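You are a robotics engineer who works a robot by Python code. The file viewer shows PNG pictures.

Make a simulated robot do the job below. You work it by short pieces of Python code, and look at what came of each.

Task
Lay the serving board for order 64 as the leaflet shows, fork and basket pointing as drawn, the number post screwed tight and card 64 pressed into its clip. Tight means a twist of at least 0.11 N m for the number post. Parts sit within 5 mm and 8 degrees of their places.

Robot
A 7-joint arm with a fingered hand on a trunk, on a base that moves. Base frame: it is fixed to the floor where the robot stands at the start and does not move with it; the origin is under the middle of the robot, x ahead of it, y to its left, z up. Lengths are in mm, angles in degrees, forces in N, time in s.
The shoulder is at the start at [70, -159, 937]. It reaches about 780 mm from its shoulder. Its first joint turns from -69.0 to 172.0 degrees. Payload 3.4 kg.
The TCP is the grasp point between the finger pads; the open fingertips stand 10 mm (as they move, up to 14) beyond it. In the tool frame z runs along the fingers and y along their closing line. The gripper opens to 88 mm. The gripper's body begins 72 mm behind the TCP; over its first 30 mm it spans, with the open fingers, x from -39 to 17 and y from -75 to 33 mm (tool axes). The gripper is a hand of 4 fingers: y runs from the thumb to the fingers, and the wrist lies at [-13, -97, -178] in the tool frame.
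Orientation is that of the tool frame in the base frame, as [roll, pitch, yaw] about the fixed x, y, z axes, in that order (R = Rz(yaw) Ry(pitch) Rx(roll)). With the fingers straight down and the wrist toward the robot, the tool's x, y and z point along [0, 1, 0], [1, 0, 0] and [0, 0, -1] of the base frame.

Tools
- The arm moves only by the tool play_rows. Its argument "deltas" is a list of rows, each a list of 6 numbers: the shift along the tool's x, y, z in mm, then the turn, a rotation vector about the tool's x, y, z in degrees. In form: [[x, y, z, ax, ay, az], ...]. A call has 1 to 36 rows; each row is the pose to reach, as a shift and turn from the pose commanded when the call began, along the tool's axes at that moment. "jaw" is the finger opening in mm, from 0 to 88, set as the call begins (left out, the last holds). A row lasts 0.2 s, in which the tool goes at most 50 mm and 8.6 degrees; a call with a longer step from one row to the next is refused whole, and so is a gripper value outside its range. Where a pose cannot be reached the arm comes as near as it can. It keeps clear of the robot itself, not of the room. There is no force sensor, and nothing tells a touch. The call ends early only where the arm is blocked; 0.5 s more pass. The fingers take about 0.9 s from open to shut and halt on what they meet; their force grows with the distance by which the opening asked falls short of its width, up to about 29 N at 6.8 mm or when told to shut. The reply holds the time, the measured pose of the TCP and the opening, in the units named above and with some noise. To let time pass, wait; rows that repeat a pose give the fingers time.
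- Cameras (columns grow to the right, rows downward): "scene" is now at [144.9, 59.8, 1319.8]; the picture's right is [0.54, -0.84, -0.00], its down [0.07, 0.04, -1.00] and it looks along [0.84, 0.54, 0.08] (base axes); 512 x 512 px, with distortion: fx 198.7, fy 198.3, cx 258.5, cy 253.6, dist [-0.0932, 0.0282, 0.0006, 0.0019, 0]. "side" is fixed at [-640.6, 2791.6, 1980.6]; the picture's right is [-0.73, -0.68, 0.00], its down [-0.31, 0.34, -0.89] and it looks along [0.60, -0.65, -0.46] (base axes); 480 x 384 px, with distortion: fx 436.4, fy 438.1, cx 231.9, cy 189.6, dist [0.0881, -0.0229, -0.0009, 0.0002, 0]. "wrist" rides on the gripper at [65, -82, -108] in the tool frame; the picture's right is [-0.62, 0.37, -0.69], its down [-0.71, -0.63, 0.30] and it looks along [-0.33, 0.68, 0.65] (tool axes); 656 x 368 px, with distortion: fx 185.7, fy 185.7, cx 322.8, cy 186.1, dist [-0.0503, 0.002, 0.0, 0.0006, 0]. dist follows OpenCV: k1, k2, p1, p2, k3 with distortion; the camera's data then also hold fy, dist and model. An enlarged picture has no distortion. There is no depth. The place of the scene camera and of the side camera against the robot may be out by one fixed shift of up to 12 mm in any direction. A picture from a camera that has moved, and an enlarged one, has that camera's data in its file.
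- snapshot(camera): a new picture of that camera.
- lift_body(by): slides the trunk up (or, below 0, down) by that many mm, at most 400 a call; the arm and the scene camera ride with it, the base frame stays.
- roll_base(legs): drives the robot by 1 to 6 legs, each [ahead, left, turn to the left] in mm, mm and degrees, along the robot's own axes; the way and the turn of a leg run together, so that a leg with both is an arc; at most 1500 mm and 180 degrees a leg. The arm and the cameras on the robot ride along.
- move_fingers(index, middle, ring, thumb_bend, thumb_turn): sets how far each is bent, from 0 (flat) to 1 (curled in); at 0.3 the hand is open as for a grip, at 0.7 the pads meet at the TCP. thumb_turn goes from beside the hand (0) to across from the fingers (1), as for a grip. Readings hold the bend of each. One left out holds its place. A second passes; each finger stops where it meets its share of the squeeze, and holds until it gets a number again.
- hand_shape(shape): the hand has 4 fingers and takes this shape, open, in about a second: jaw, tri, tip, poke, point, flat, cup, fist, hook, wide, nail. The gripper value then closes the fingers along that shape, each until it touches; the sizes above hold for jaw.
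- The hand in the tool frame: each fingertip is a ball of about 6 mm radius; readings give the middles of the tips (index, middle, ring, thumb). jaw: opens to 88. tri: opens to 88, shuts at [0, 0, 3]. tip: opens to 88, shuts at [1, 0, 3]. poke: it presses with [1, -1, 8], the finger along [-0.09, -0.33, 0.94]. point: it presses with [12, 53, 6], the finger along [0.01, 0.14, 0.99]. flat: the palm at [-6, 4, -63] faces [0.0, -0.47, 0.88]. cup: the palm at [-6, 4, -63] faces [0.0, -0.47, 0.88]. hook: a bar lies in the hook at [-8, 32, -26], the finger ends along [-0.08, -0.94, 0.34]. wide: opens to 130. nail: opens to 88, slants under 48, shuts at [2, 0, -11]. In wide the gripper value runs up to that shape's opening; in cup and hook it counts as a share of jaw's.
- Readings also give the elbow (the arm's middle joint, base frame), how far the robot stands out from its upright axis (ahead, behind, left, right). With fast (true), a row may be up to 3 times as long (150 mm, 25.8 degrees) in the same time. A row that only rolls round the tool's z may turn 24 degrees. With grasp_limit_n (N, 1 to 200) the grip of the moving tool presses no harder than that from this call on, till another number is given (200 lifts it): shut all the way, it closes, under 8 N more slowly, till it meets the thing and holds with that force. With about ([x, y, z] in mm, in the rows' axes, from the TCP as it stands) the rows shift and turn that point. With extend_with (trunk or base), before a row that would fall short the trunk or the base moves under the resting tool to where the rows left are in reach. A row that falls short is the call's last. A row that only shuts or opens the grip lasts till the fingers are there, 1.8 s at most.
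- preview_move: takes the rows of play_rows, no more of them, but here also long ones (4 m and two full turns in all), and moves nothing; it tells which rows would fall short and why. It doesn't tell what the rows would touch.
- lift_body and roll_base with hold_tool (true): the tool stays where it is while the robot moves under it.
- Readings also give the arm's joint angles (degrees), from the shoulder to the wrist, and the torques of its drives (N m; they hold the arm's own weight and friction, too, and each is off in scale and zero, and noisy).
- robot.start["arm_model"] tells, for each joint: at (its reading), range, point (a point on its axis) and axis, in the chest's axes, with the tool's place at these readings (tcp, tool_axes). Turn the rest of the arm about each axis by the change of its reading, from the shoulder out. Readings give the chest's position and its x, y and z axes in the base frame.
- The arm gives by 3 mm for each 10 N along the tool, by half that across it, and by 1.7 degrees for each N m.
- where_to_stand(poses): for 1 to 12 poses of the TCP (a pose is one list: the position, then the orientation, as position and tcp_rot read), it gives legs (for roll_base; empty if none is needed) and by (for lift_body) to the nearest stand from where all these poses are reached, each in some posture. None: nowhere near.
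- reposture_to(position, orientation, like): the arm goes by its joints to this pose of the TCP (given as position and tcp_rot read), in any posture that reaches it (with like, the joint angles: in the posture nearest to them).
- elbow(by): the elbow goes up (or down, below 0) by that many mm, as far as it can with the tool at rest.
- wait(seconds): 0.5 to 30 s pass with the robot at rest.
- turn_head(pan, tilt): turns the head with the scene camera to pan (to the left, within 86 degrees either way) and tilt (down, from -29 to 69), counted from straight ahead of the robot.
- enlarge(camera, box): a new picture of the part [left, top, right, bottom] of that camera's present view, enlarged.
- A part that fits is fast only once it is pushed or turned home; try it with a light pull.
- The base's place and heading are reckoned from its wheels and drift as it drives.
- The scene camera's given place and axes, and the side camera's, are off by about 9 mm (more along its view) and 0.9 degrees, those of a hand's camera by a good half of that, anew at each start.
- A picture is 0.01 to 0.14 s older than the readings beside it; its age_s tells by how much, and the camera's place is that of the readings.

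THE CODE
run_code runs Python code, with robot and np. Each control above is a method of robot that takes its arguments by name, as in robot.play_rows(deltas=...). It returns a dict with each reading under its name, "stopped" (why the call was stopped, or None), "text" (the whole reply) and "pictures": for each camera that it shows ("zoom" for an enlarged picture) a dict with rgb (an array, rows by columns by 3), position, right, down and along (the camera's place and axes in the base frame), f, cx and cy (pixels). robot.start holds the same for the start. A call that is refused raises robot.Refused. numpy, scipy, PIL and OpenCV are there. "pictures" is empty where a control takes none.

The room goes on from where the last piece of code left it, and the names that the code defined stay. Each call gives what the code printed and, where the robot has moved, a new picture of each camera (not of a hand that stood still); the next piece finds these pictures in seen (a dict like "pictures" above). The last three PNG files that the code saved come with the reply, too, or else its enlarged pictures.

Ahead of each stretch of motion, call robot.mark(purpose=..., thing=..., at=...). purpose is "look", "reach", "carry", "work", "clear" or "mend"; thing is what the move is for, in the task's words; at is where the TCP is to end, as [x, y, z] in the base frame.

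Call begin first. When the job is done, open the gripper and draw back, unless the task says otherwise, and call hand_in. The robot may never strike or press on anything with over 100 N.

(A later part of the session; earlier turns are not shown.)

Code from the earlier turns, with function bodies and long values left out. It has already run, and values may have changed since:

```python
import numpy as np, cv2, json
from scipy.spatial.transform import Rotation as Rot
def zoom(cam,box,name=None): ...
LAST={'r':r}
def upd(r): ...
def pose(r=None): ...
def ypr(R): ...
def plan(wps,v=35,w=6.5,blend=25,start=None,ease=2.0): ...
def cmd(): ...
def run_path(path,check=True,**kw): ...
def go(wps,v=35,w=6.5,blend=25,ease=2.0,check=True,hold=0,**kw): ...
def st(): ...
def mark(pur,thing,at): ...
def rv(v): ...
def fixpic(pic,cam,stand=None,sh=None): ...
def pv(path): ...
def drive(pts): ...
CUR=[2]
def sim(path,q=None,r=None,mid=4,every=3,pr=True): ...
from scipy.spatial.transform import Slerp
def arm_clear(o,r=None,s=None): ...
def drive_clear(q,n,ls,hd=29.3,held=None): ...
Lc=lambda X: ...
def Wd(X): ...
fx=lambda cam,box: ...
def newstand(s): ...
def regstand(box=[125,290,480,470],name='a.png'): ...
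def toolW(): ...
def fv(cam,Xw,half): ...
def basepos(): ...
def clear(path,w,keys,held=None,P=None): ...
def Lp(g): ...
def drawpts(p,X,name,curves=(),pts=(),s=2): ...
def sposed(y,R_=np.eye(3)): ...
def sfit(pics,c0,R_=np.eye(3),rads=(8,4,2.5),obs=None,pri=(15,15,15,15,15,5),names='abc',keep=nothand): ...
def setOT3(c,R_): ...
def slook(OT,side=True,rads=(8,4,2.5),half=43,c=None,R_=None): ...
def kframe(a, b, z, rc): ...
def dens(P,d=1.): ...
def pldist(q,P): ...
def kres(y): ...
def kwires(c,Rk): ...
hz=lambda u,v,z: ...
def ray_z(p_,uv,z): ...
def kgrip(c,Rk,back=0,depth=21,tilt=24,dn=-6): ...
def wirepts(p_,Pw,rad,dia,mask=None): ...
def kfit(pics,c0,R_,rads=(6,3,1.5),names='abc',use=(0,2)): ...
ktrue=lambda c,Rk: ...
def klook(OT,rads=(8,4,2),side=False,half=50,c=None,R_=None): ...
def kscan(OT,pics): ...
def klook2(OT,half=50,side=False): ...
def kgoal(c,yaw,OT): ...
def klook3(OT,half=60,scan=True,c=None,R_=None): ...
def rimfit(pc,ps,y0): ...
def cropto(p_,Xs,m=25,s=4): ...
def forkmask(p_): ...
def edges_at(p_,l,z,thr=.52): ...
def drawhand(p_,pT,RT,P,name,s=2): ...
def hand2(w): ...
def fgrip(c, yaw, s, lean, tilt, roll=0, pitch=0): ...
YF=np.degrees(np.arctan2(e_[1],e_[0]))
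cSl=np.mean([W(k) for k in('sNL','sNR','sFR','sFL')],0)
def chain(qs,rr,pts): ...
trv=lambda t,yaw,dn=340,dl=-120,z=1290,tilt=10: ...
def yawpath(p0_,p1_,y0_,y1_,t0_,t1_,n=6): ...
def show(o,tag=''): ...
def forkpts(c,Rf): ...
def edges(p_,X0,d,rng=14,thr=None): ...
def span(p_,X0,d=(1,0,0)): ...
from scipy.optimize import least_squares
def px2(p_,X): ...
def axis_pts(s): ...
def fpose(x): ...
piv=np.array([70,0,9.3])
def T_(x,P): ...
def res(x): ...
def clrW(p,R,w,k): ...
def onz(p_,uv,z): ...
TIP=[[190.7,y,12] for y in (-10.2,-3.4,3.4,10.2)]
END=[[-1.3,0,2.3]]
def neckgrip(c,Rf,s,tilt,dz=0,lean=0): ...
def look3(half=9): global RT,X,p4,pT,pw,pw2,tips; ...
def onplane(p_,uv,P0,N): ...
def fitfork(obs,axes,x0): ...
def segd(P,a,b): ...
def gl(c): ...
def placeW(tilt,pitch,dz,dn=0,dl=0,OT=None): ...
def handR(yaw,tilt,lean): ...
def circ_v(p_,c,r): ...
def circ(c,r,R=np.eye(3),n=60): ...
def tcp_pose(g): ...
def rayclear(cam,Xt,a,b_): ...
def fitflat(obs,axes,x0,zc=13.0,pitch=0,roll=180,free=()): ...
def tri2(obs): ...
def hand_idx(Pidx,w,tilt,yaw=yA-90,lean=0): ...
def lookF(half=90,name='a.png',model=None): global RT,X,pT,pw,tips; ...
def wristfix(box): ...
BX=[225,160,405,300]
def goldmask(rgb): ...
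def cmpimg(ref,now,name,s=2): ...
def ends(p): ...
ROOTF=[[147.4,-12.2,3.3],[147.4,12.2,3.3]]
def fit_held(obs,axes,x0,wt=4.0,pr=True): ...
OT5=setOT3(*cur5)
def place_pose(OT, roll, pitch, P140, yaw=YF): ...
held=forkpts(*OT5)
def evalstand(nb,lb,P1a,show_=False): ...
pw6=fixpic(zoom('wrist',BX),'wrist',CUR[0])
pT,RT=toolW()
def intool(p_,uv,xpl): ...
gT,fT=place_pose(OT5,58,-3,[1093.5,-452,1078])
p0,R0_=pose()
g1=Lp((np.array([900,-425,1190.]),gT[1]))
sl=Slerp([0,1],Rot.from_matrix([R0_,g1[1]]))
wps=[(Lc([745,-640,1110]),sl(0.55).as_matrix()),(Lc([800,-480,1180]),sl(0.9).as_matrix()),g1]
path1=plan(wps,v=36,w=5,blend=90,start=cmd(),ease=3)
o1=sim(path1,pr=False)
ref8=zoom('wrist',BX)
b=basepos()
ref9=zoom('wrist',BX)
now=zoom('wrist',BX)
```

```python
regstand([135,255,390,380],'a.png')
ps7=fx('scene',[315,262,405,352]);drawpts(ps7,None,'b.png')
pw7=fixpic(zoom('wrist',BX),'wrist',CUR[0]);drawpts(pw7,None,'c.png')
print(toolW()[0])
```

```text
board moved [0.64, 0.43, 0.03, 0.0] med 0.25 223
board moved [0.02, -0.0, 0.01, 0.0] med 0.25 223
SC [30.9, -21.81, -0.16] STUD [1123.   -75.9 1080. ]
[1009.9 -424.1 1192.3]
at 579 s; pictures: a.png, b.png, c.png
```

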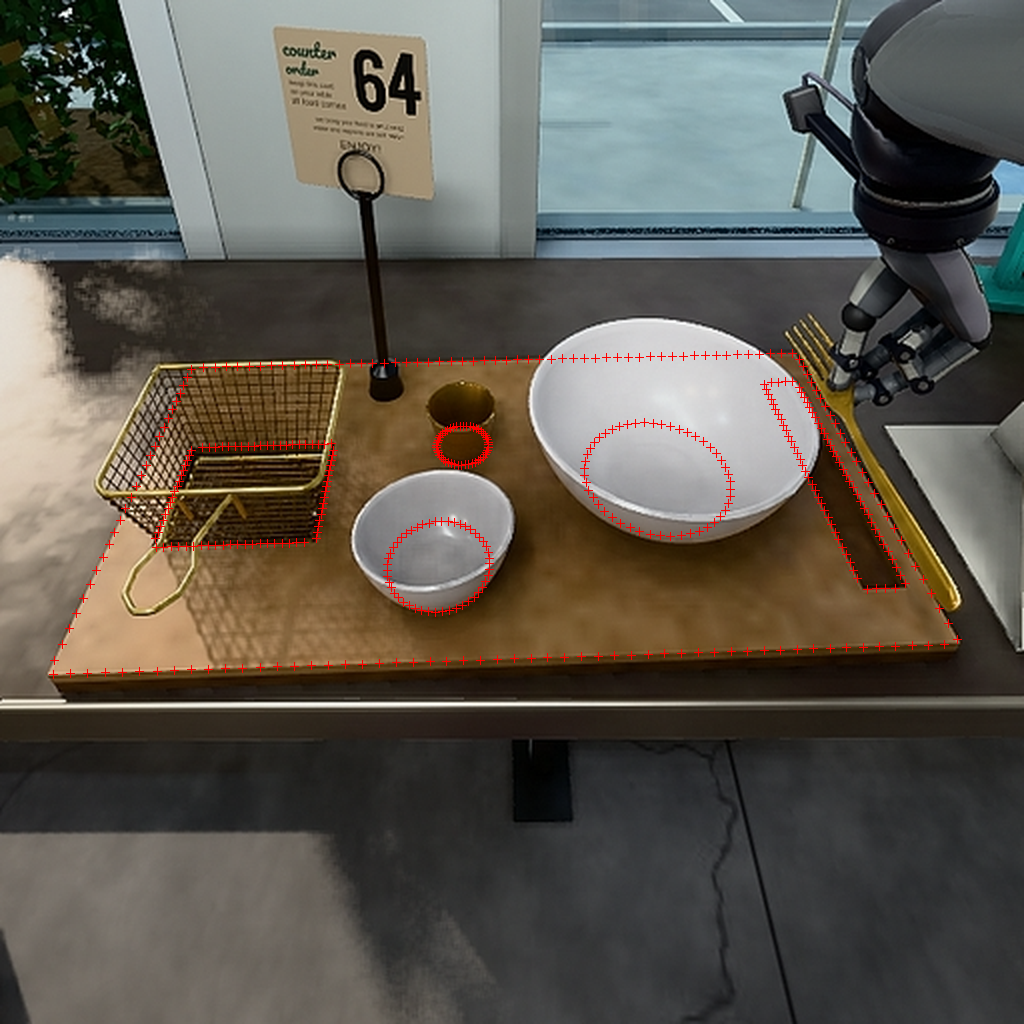

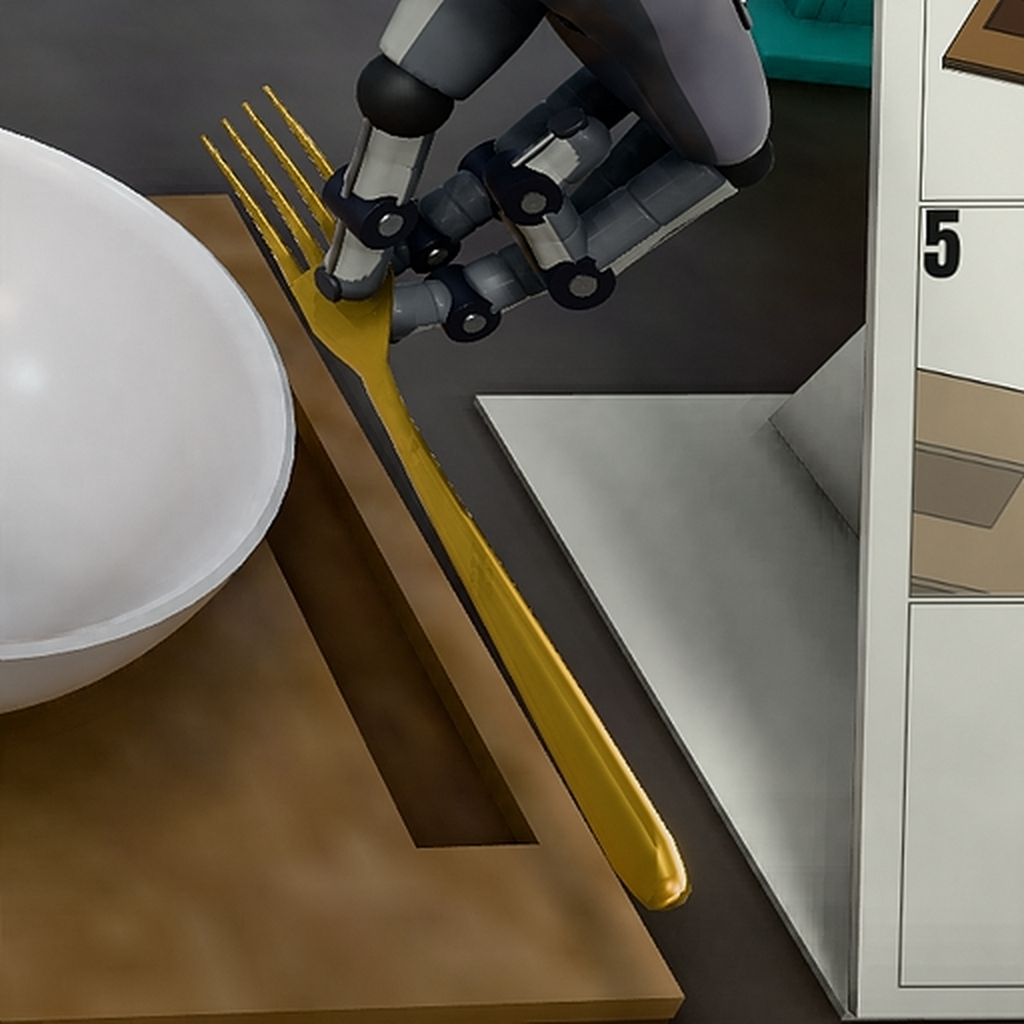

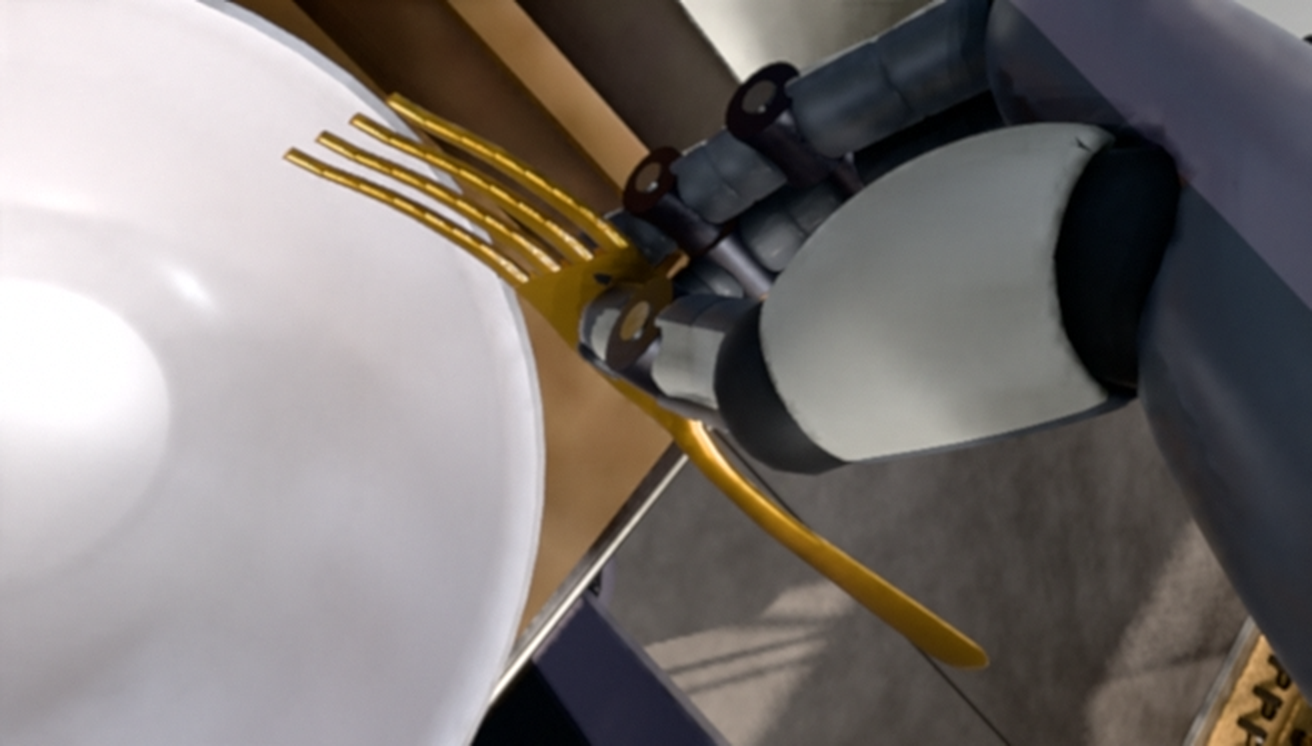

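```python
Ls=[(265,87),(244,103),(223,121),(203,137),(291,288),(674,906)];Lw=[(388,98),(351,122),(318,140),(285,157),(516,290),(987,662)]
def tri3(obs,x0=[1050,-440,1100.]):
    s_=least_squares(lambda x:np.concatenate([(px2(p_,x)[0]-np.array(u,float))/p_['f']*1000 for p_,u in obs]),x0);return s_.x,s_.fun
P7=[]
for a,b in zip(Ls,Lw):
    x,f=tri3([(ps7,a),(pw7,b)]);P7.append(x);print(x,f)
P7=np.array(P7);print('len',np.linalg.norm(P7[:4].mean(0)-P7[5]),'tipw',np.linalg.norm(P7[0]-P7[3]))
pT,RT=toolW();c0=pT+RT@OT5[0];R0f=RT@OT5[1]
e=Rot.from_matrix(R0f).as_euler('ZYX',degrees=True);x0=np.r_[c0+R0f@piv,e]
obs=[(ps7,TIP+[ROOTF[1]]+END,Ls),(pw7,TIP+[ROOTF[1]]+END,Lw)]
axes=[(ps7,(5,115),[(385,400),(430,488),(485,585),(545,690),(605,795)]),(pw7,(5,115),[(700,440),(745,500),(800,543),(860,586),(920,626)])]
x7,cur7=fitfork(obs,axes,x0);print(x0)
OT7=setOT3(*cur7);print(OT7[0],Rot.from_matrix(OT7[1]@np.array([[1,0,0],[0,0,-1],[0,1,0]]).T).as_rotvec(degrees=True))
print('tips in fork',((np.array(LAST['r']['fingertips'])[[0,1,3]]-OT7[0])@OT7[1]).round(1))
drawpts(ps7,None,'b.png',curves=[forkpts(*cur7)]);drawpts(pw7,None,'c.png',curves=[forkpts(*cur7)])
```

```text
[1060.7 -414.5 1206.4] [-3.1 -0.   0.7 -0.3]
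[1060.9 -410.1 1201.5] [-4.8 -0.3  1.1 -0.5]
[1061.3 -406.3 1195.8] [-4.6 -0.4  1.  -0.4]
[1061.8 -402.4 1190.5] [-5.6 -0.7  1.3 -0.5]
[1021.2 -413.1 1177.4] [-2.6  0.1  0.8 -0.4]
[ 872.7 -430.4 1169. ] [10.1 -3.3 -6.3  3.1]
len 192.0509556335356 tipw 20.032575019406412
[ 942.2 -418.6 1181.     3.7   -7.6  -58.6] [-4. -1. -4.  0. -3. -0. -3.  1. -4.  1.  1.  1. -0.  5.  2. -2.  2. -4.
  3. -6.  1.  7. -9.  5. -0.  1.  1.  2.  3. -2.  5.  3.  1. -1.]
[ 942.5 -416.8 1186.7    1.3   -3.   -57.7]
[-134.8   17.1   25.7] [ 6.1  7.4 -7. ]
tips in fork [[145.7  -3.1  -2.6]
 [129.2  -4.8   0.3]
 [138.5  -5.1   6.7]]
at 579 s; pictures: b.png, c.png
```

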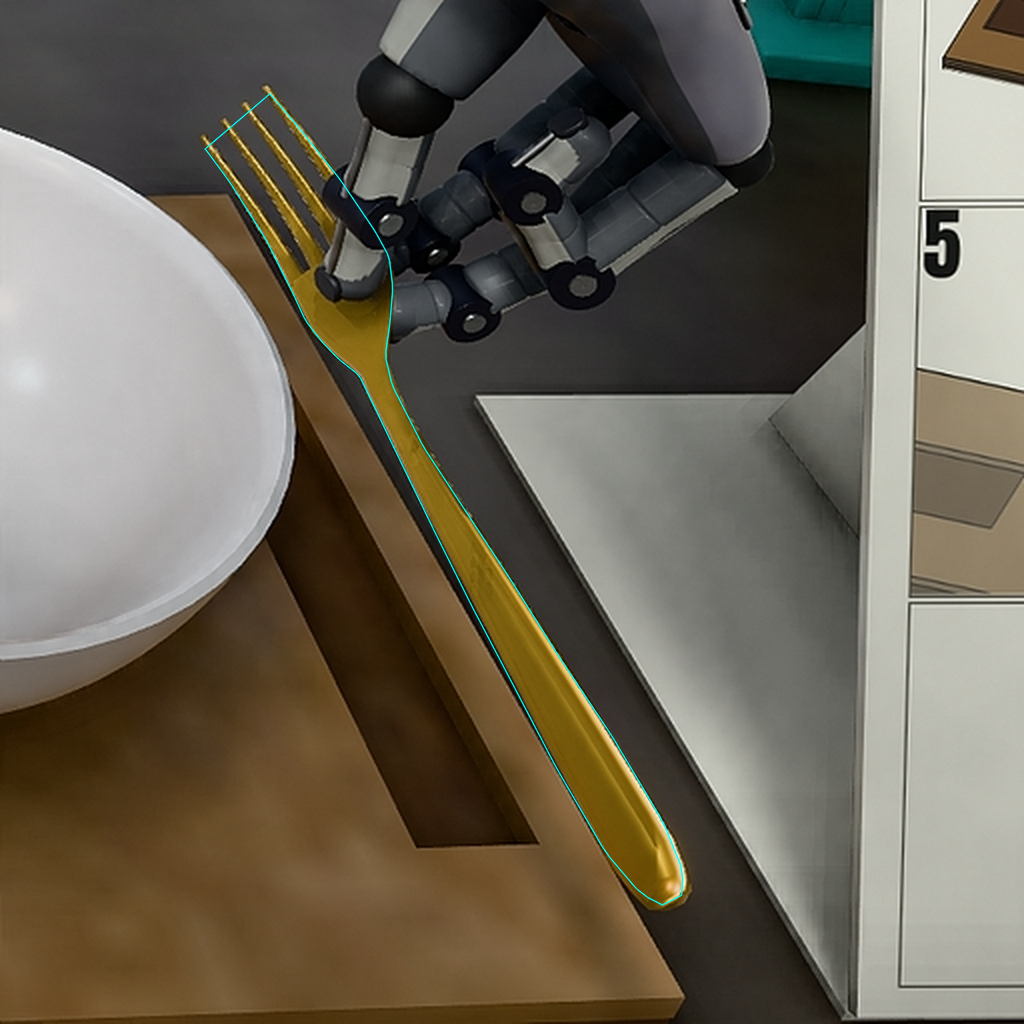

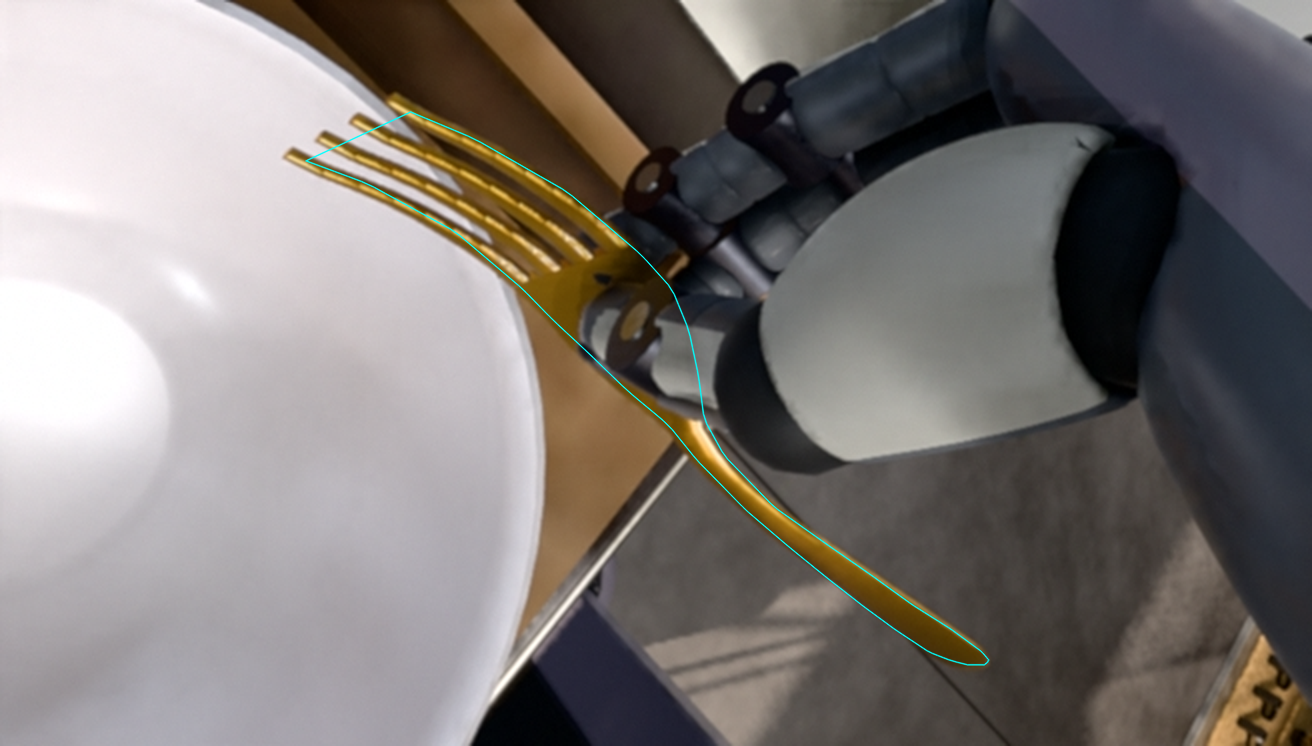

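```python
RS=rv([0,0,YF])
def slotc(Xw): return (np.atleast_2d(Xw)-np.r_[cSl[:2],0])@RS
def slot_target(OT,roll=58.5,pitch=-4.5,dyaw=-0.8,ve=11.3,ze=1066.8,se=-95.0):
    Rf=rv([0,0,dyaw])@rv([0,pitch,0])@rv([-roll,0,0])
    a=Rf@np.array(ROOTF[1]);b=Rf@np.array(END[0]);c=np.array([se-b[0],ve-a[1],ze-a[2]])
    Rf=RS@Rf;c=RS@c+np.r_[cSl[:2],0]
    R=Rf@OT[1].T;return (c-R@OT[0],R),(c,Rf)
gT,fT=slot_target(OT7);print(gT[0],ypr(gT[1]))
def fw(f,P): return np.array(P,float)@f[1].T+f[0]
print(slotc(fw(fT,TIP+ROOTF+END+[[11,6.2,3.8],[27,6.3,5.5],[139,12.5,2.5]])))
FG=np.array([[8.5,3.3,3.3,6],[-8,3,3.6,6],[7,16,-3.3,7],[-7,16,-2.8,7],[7,26.6,-22.8,8],[-7,26.6,-22,8],[0,-4.8,1.4,7.5]])
print(np.c_[slotc(FG[:,:3]@gT[1].T+gT[0]),FG[:,3]])
gA=(gT[0]+[0,-3,24],gT[1])
wps=[Lp((np.array([1075,-452,1165.]),gT[1])),Lp(gA)]
path2=plan(wps,v=22,w=4,blend=40,start=cmd(),ease=2.5)
full=path2+[Lp(gT),Lp((gT[0]+[0,-16,7],gT[1]))]
o2=sim(full,pr=False);show(o2);print(arm_clear(o2))
clear(full,1,['leaf','big'],held=forkpts(*OT7),P=hand2(8))
print(pv(full))
```

```text
[1091.7 -451.6 1081.8] [-94.5  25.2  -5.9]
[[  95.4    6.4 1093.8]
 [  95.9   10.  1088. ]
 [  96.4   13.5 1082.2]
 [  96.9   17.1 1076.4]
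 [  52.3   -1.4 1087.5]
 [  54.1   11.3 1066.8]
 [ -95.     6.2 1065. ]
 [ -82.3   10.5 1061.5]
 [ -66.4   11.8 1063.5]
 [  45.8   10.9 1065.5]]
[[  51.4   -1.7 1076.6    6. ]
 [  35.    -0.3 1078.     6. ]
 [  49.1  -15.9 1077.3    7. ]
 [  35.2  -14.9 1078.1    7. ]
 [  49.2  -33.9 1090.3    8. ]
 [  35.3  -32.7 1090.9    8. ]
 [  43.8    5.3 1082.6    7.5]]
 n 11 end [126.   5. -12.  54.  -6. -76.  82.] err 0 margin [ 17.  20. 134.  51. 158.  33.  88.]
[103, 92, 77, 64, 54, 46, 43, 42, 42, 47, 31]
leaf [38, 33, 27, 27, 37, 46, 52, 52, 53, 60, 44]
big [33, 28, 21, 18, 17, 17, 21, 24, 24, 23, 37]
every row is in reach
at 579 s; pictures: scene, wrist, side
```

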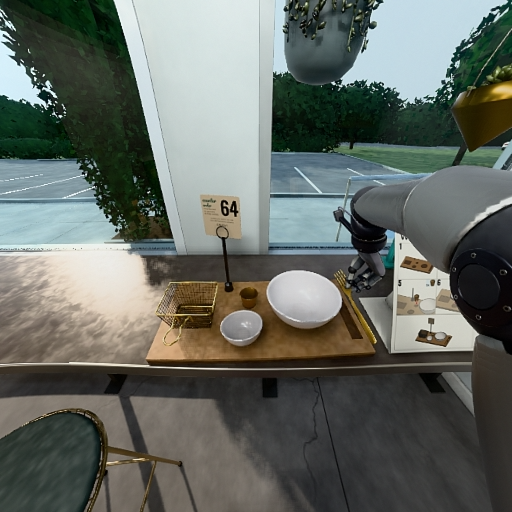

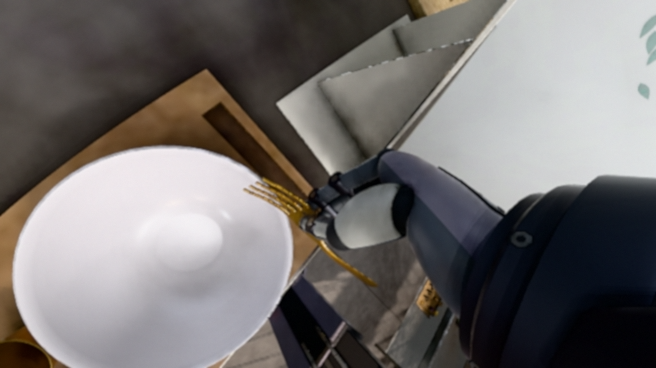

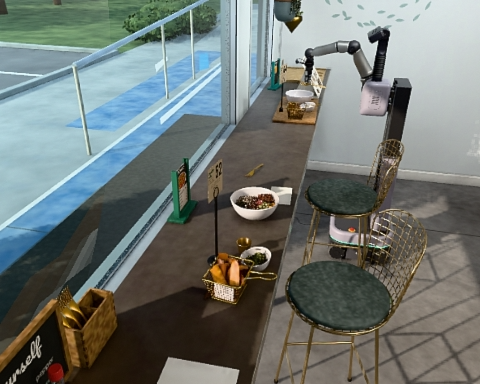

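```python
gT,fT=slot_target(OT7,dyaw=0.3)
gA=(gT[0]+[0,-4,22],gT[1])
err=pose()[0]-cmd()[0]
wps=[Lp((np.array([1075,-453,1165.]),gT[1])),Lp(gA)]
mark('carry','fork',Lp(gT)[0])
go(wps,v=20,w=4,blend=40,ease=2.5)
def slotrect(z):
    return np.array([[-98.5,14.5,z],[98.5,14.5,z],[98.5,-14.5,z],[-98.5,-14.5,z],[-98.5,14.5,z]])@RS.T+np.r_[cSl[:2],0]
def looks(OT):
    global psn,pwn,curn
    pT,RT=toolW();curn=(pT+RT@OT[0],RT@OT[1])
    psn=fv('scene',np.array([1040,-452,1080.]),42);pwn=fixpic(zoom('wrist',[215,140,415,310]),'wrist',CUR[0])
    drawpts(psn,None,'a.png',curves=[slotrect(1069),forkpts(*curn)]);drawpts(pwn,None,'b.png',curves=[slotrect(1069),forkpts(*curn)])
    print(LAST['r']['fingertips'],toolW()[0],'err',pose()[0]-cmd()[0])
looks(OT7)
```

```text
t 582.0 TCP [1077.1 -421.2 1102.9] ypr [-93.1  25.2  -5.5] w 0.2 q [127.3, 2.3, -13.6, 54.1, -3.0, -76.8, 80.8] elbow [ 796.8 -348.8 1357.1] base [ 488.2 -177.3] 29.3 trunk 5.0
[[6.8, 4.5, 3.6], [-8.3, 2.5, 3.6], [-20.2, -3.3, -56.0], [0.0, -4.8, 1.4]] [1092.9 -457.  1102.9] err [ 1.1 -1.1 -0.9]
at 582 s; pictures: scene, wrist, side, a.png, b.png
```

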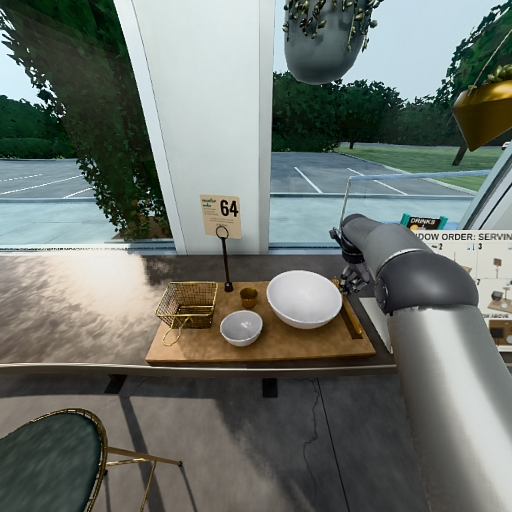

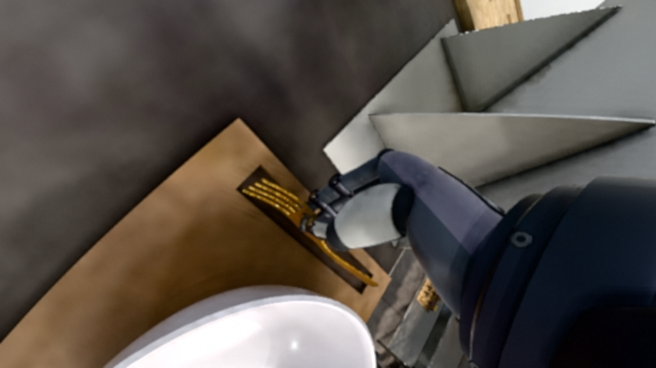

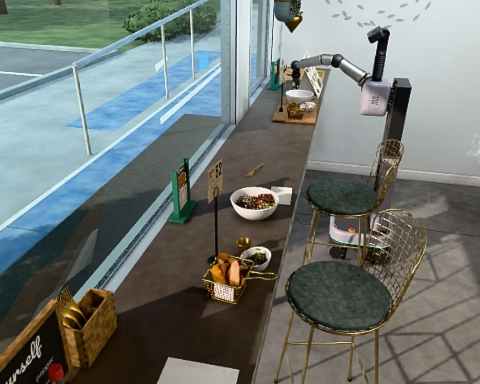

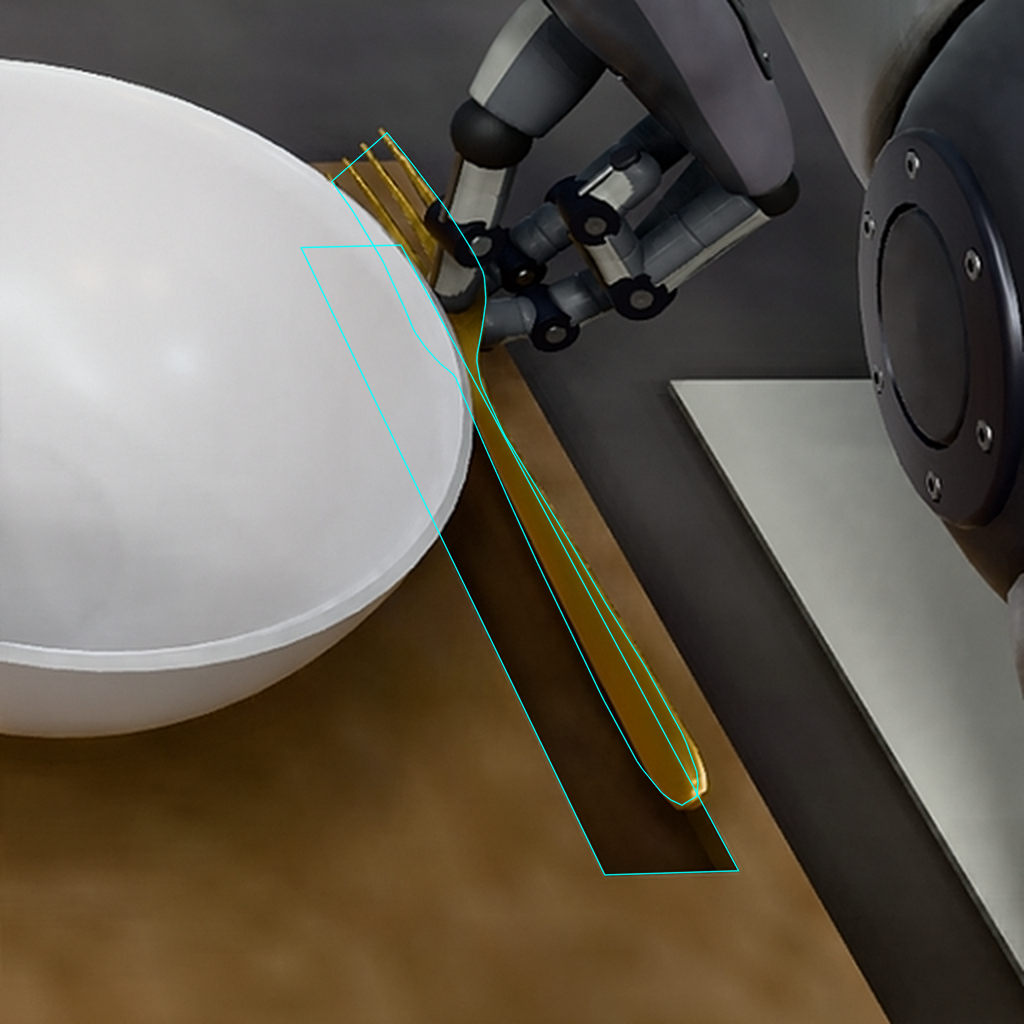

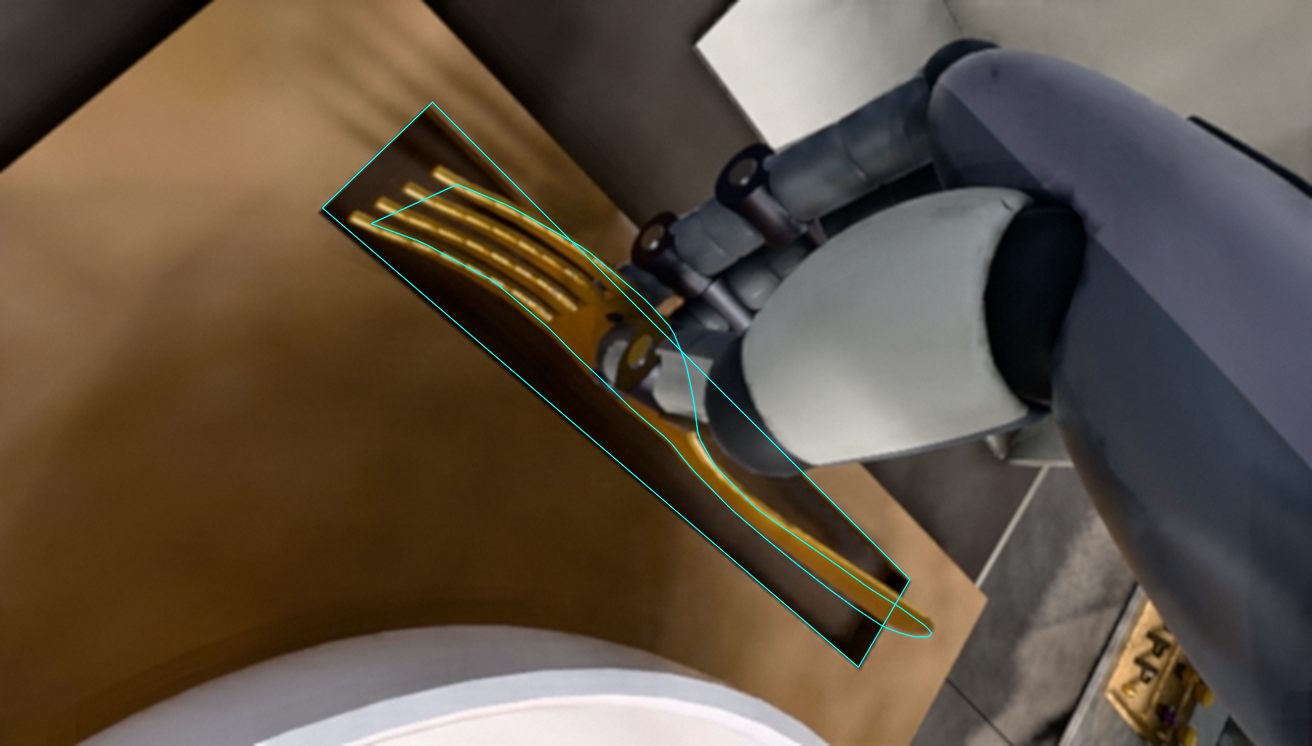

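```python
def xof(f):
    return np.r_[f[0]+f[1]@piv,Rot.from_matrix(f[1]).as_euler('ZYX',degrees=True)]
obs=[(psn,TIP+END,[(380,129),(362,144),(344,159),(327,174),(693,806)]),(pwn,TIP+[ROOTF[1]]+END,[(434,170),(404,188),(376,204),(349,217),(538,323),(937,629)])]
axes=[(psn,(5,100),[(512,470),(565,570),(618,668),(660,745)]),(pwn,(5,112),[(697,450),(745,502),(800,540),(860,578),(905,607)])]
x8,cur8=fitfork(obs,axes,xof(curn));print(xof(curn))
OT8=setOT3(*cur8)
print(slotc(fw(cur8,TIP+ROOTF+END)))
# slot corners as the wrist camera sees them
print(slotc(np.array([onz(pwn,uv,1069) for uv in [(320,211),(431,105),(908,582),(858,669)]])))
gT,fT=slot_target(OT8,dyaw=0.3);print(gT[0],ypr(gT[1]),toolW()[0],ypr(toolW()[1]))
drawpts(pwn,None,'b.png',curves=[forkpts(*cur8)])
```

```text
[1025.6 -450.9 1093.8    2.6   -4.5  -56.9] [ -2.  -0.  -2.   0.  -2.   1.  -2.   1.   8.  -1.  -1.   1.   0.  -2.
   1.  -4.   3.  -4.   3.   8. -14.  -2.   1.   2.   4.   5.  -2.   1.
  -2.  -6.  -7.]
[1024.9 -449.2 1094.9    1.8   -4.8  -58.5]
[[  97.     1.8 1113.3]
 [  97.3    5.5 1107.6]
 [  97.7    9.2 1101.9]
 [  98.1   13.  1096.3]
 [  54.2   -7.4 1106.8]
 [  55.6    5.9 1086.4]
 [ -93.3   -4.5 1084.3]]
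[[  98.3   15.2 1069. ]
 [  98.2  -13.9 1069. ]
 [ -98.6  -13.6 1069. ]
 [ -99.    15.  1069. ]]
[1091.  -451.  1083.6] [-94.1  23.6  -5.4] [1092.9 -457.  1102.9] [-93.2  25.2  -5.5]
at 582 s; pictures: b.png
```

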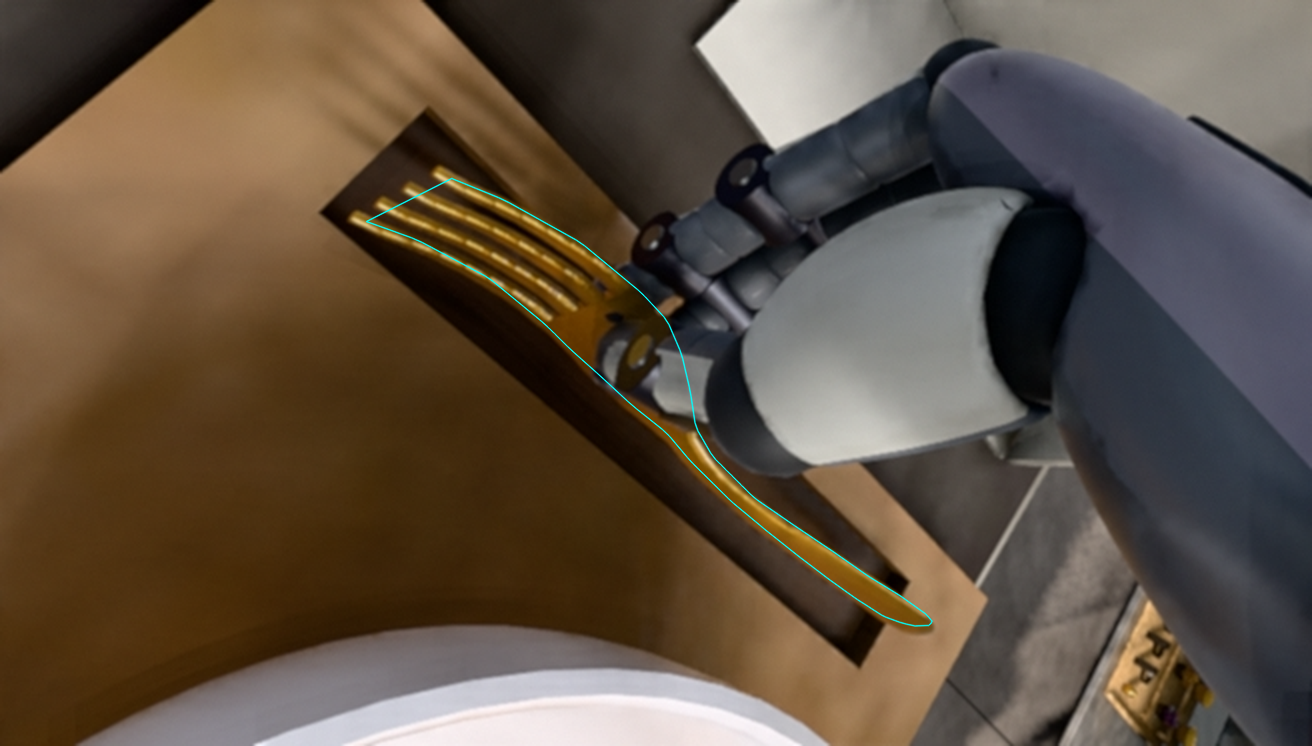

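```python
gT,fT=slot_target(OT8,roll=57,pitch=-4.3,dyaw=0.0,ve=11.6,ze=1066.6,se=-94.8)
print(gT[0],ypr(gT[1]));print(np.c_[slotc(FG[:,:3]@gT[1].T+gT[0]),FG[:,3]])
err=np.array([0.5,-0.5,-0.5])
g=Lp(gT)
go([(g[0]-err+[0,-1,9],g[1]),(g[0]-err,g[1])],v=5,w=2,blend=4,ease=2,hold=1)
looks(OT8)
print(slotc(fw(curn,TIP+ROOTF+END)))
pT,RT=toolW();print(slotc(FG[:,:3]@RT.T+pT))
```

```text
[1091.2 -451.1 1083.1] [-94.5  25.1  -5.8]
[[  51.    -1.2 1078.     6. ]
 [  34.6    0.2 1079.3    6. ]
 [  48.7  -15.4 1078.7    7. ]
 [  34.7  -14.3 1079.5    7. ]
 [  48.8  -33.3 1091.8    8. ]
 [  34.8  -32.1 1092.3    8. ]
 [  43.4    5.8 1083.9    7.5]]
t 583.9 TCP [1076.1 -416.1 1083.5] ypr [-94.3  25.   -5.7] w 0.2 q [126.2, 1.3, -13.6, 56.1, -2.5, -74.4, 82.8] elbow [ 798.7 -346.4 1355.5] base [ 488.2 -177.3] 29.3 trunk 5.0
[[6.8, 4.5, 3.6], [-8.3, 2.5, 3.6], [-20.2, -3.3, -56.0], [0.0, -4.8, 1.4]] [1091.9 -451.8 1083.5] err [ 1.1 -1.2 -0.1]
[[  96.2    5.9 1093.7]
 [  96.7    9.6 1088. ]
 [  97.1   13.3 1082.3]
 [  97.5   17.  1076.6]
 [  53.3   -2.4 1087.4]
 [  54.8   10.8 1067. ]
 [ -94.2    3.4 1065.4]]
[[  51.6   -1.9 1078.4]
 [  35.2   -0.5 1079.7]
 [  49.3  -16.1 1079.1]
 [  35.3  -15.  1079.9]
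 [  49.4  -34.  1092.2]
 [  35.4  -32.8 1092.7]
 [  44.     5.1 1084.3]]
at 584 s; pictures: scene, wrist, side, a.png, b.png
```

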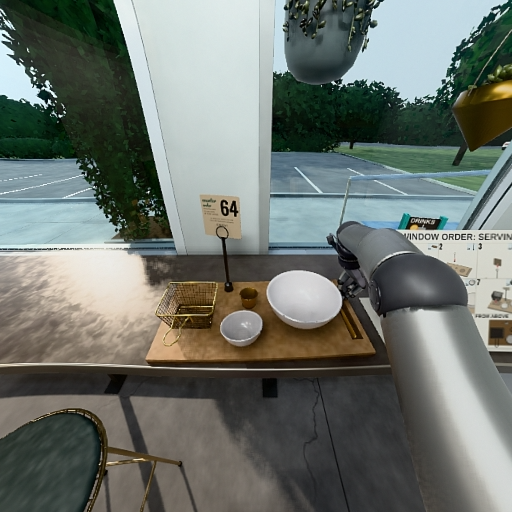

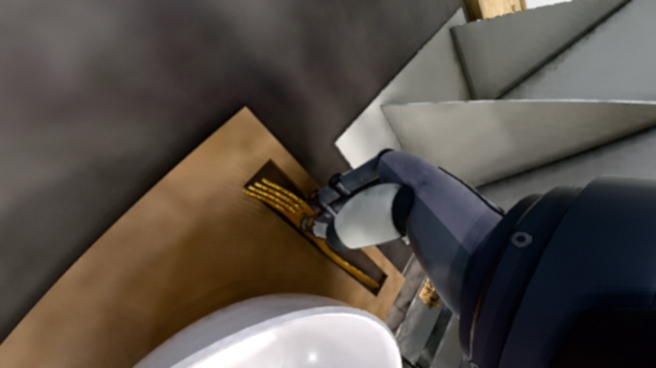

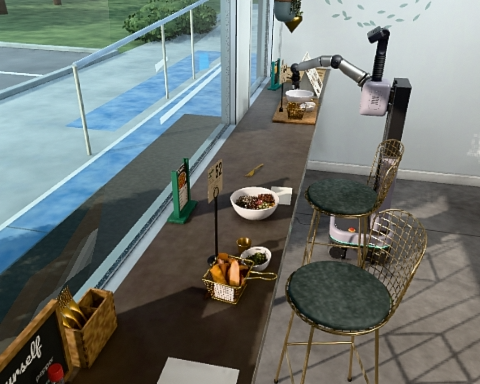

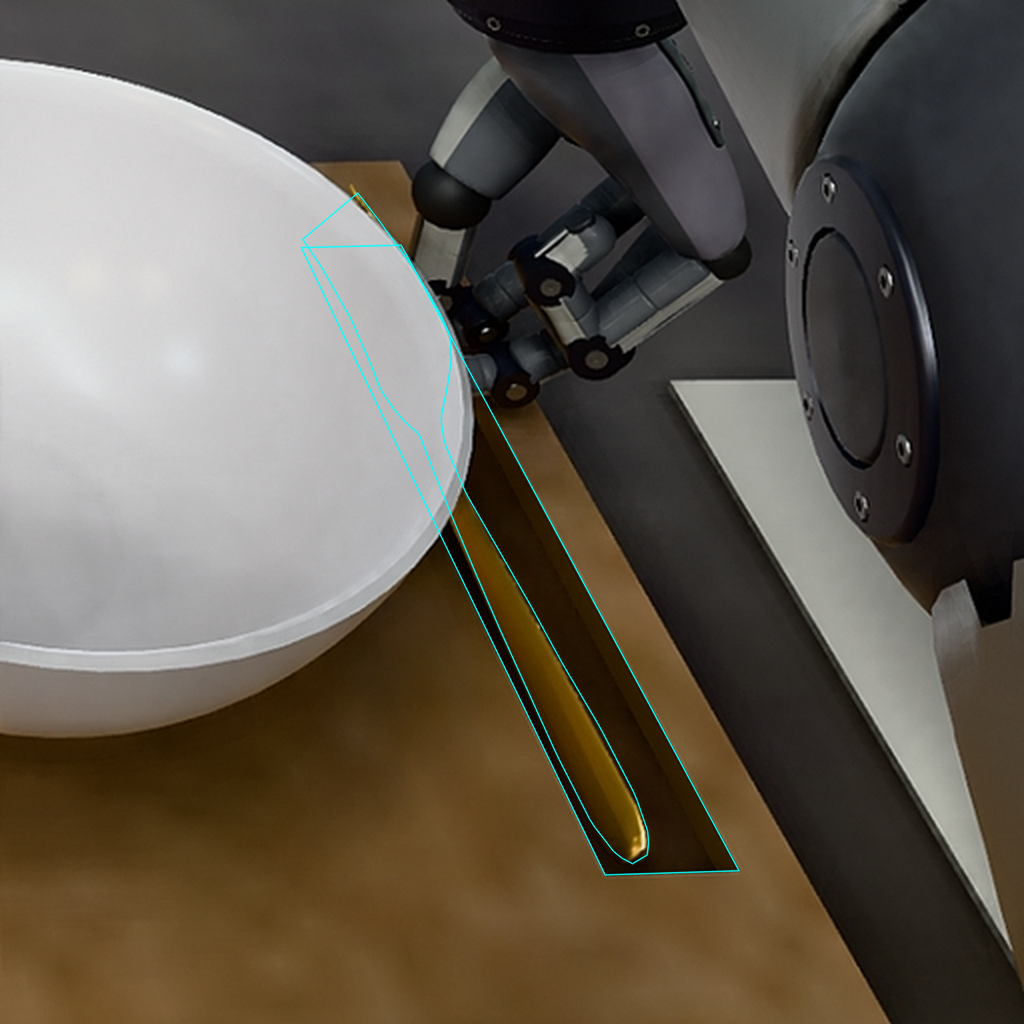

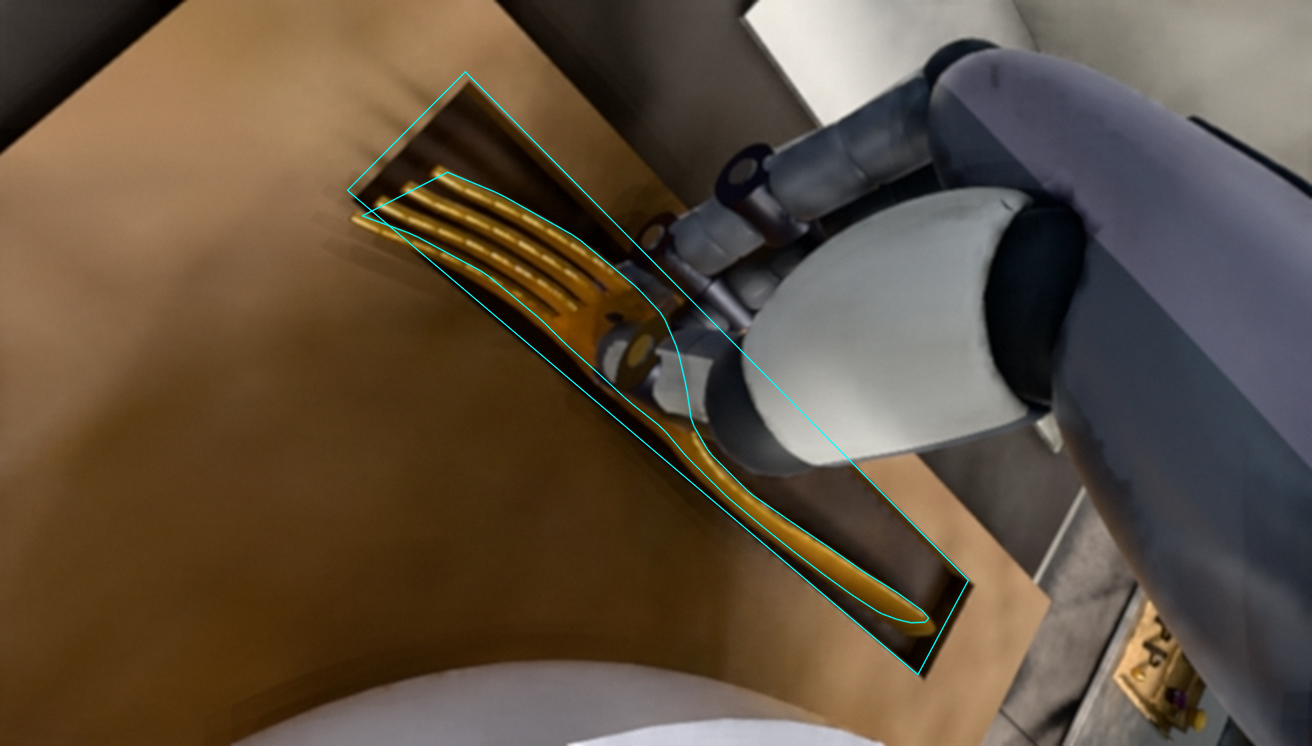

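```python
mark('clear','fork',pose()[0]+[0,-15,6])
upd(robot.play_rows(deltas=[[0]*6],jaw=7));st()
def looks2(model=None):
    global psn,pwn
    psn=fv('scene',np.array([1040,-452,1080.]),42);pwn=fv('wrist',np.array([1078,-452,1065.]),185)
    cv=[slotrect(1069)]+([forkpts(*model)] if model else [])
    drawpts(psn,None,'a.png',curves=cv);drawpts(pwn,None,'b.png',curves=cv)
    pT,RT=toolW();print('tips',slotc(np.array(LAST['r']['fingertips'])@RT.T+pT).round(1).tolist())
looks2()
```

```text
t 585.3 TCP [1076.1 -416.3 1083.7] ypr [-94.3  25.   -5.7] w 6.4 q [126.2, 1.4, -13.6, 56.0, -2.5, -74.4, 82.8] elbow [ 803.4 -344.8 1355.5] base [ 488.2 -177.3] 29.3 trunk 5.0
tips [[48.4, -8.5, 1076.2], [34.8, -6.3, 1077.1], [26.2, -14.7, 1132.2], [44.4, 10.5, 1084.4]]
at 585 s; pictures: scene, wrist, side, a.png, b.png
```

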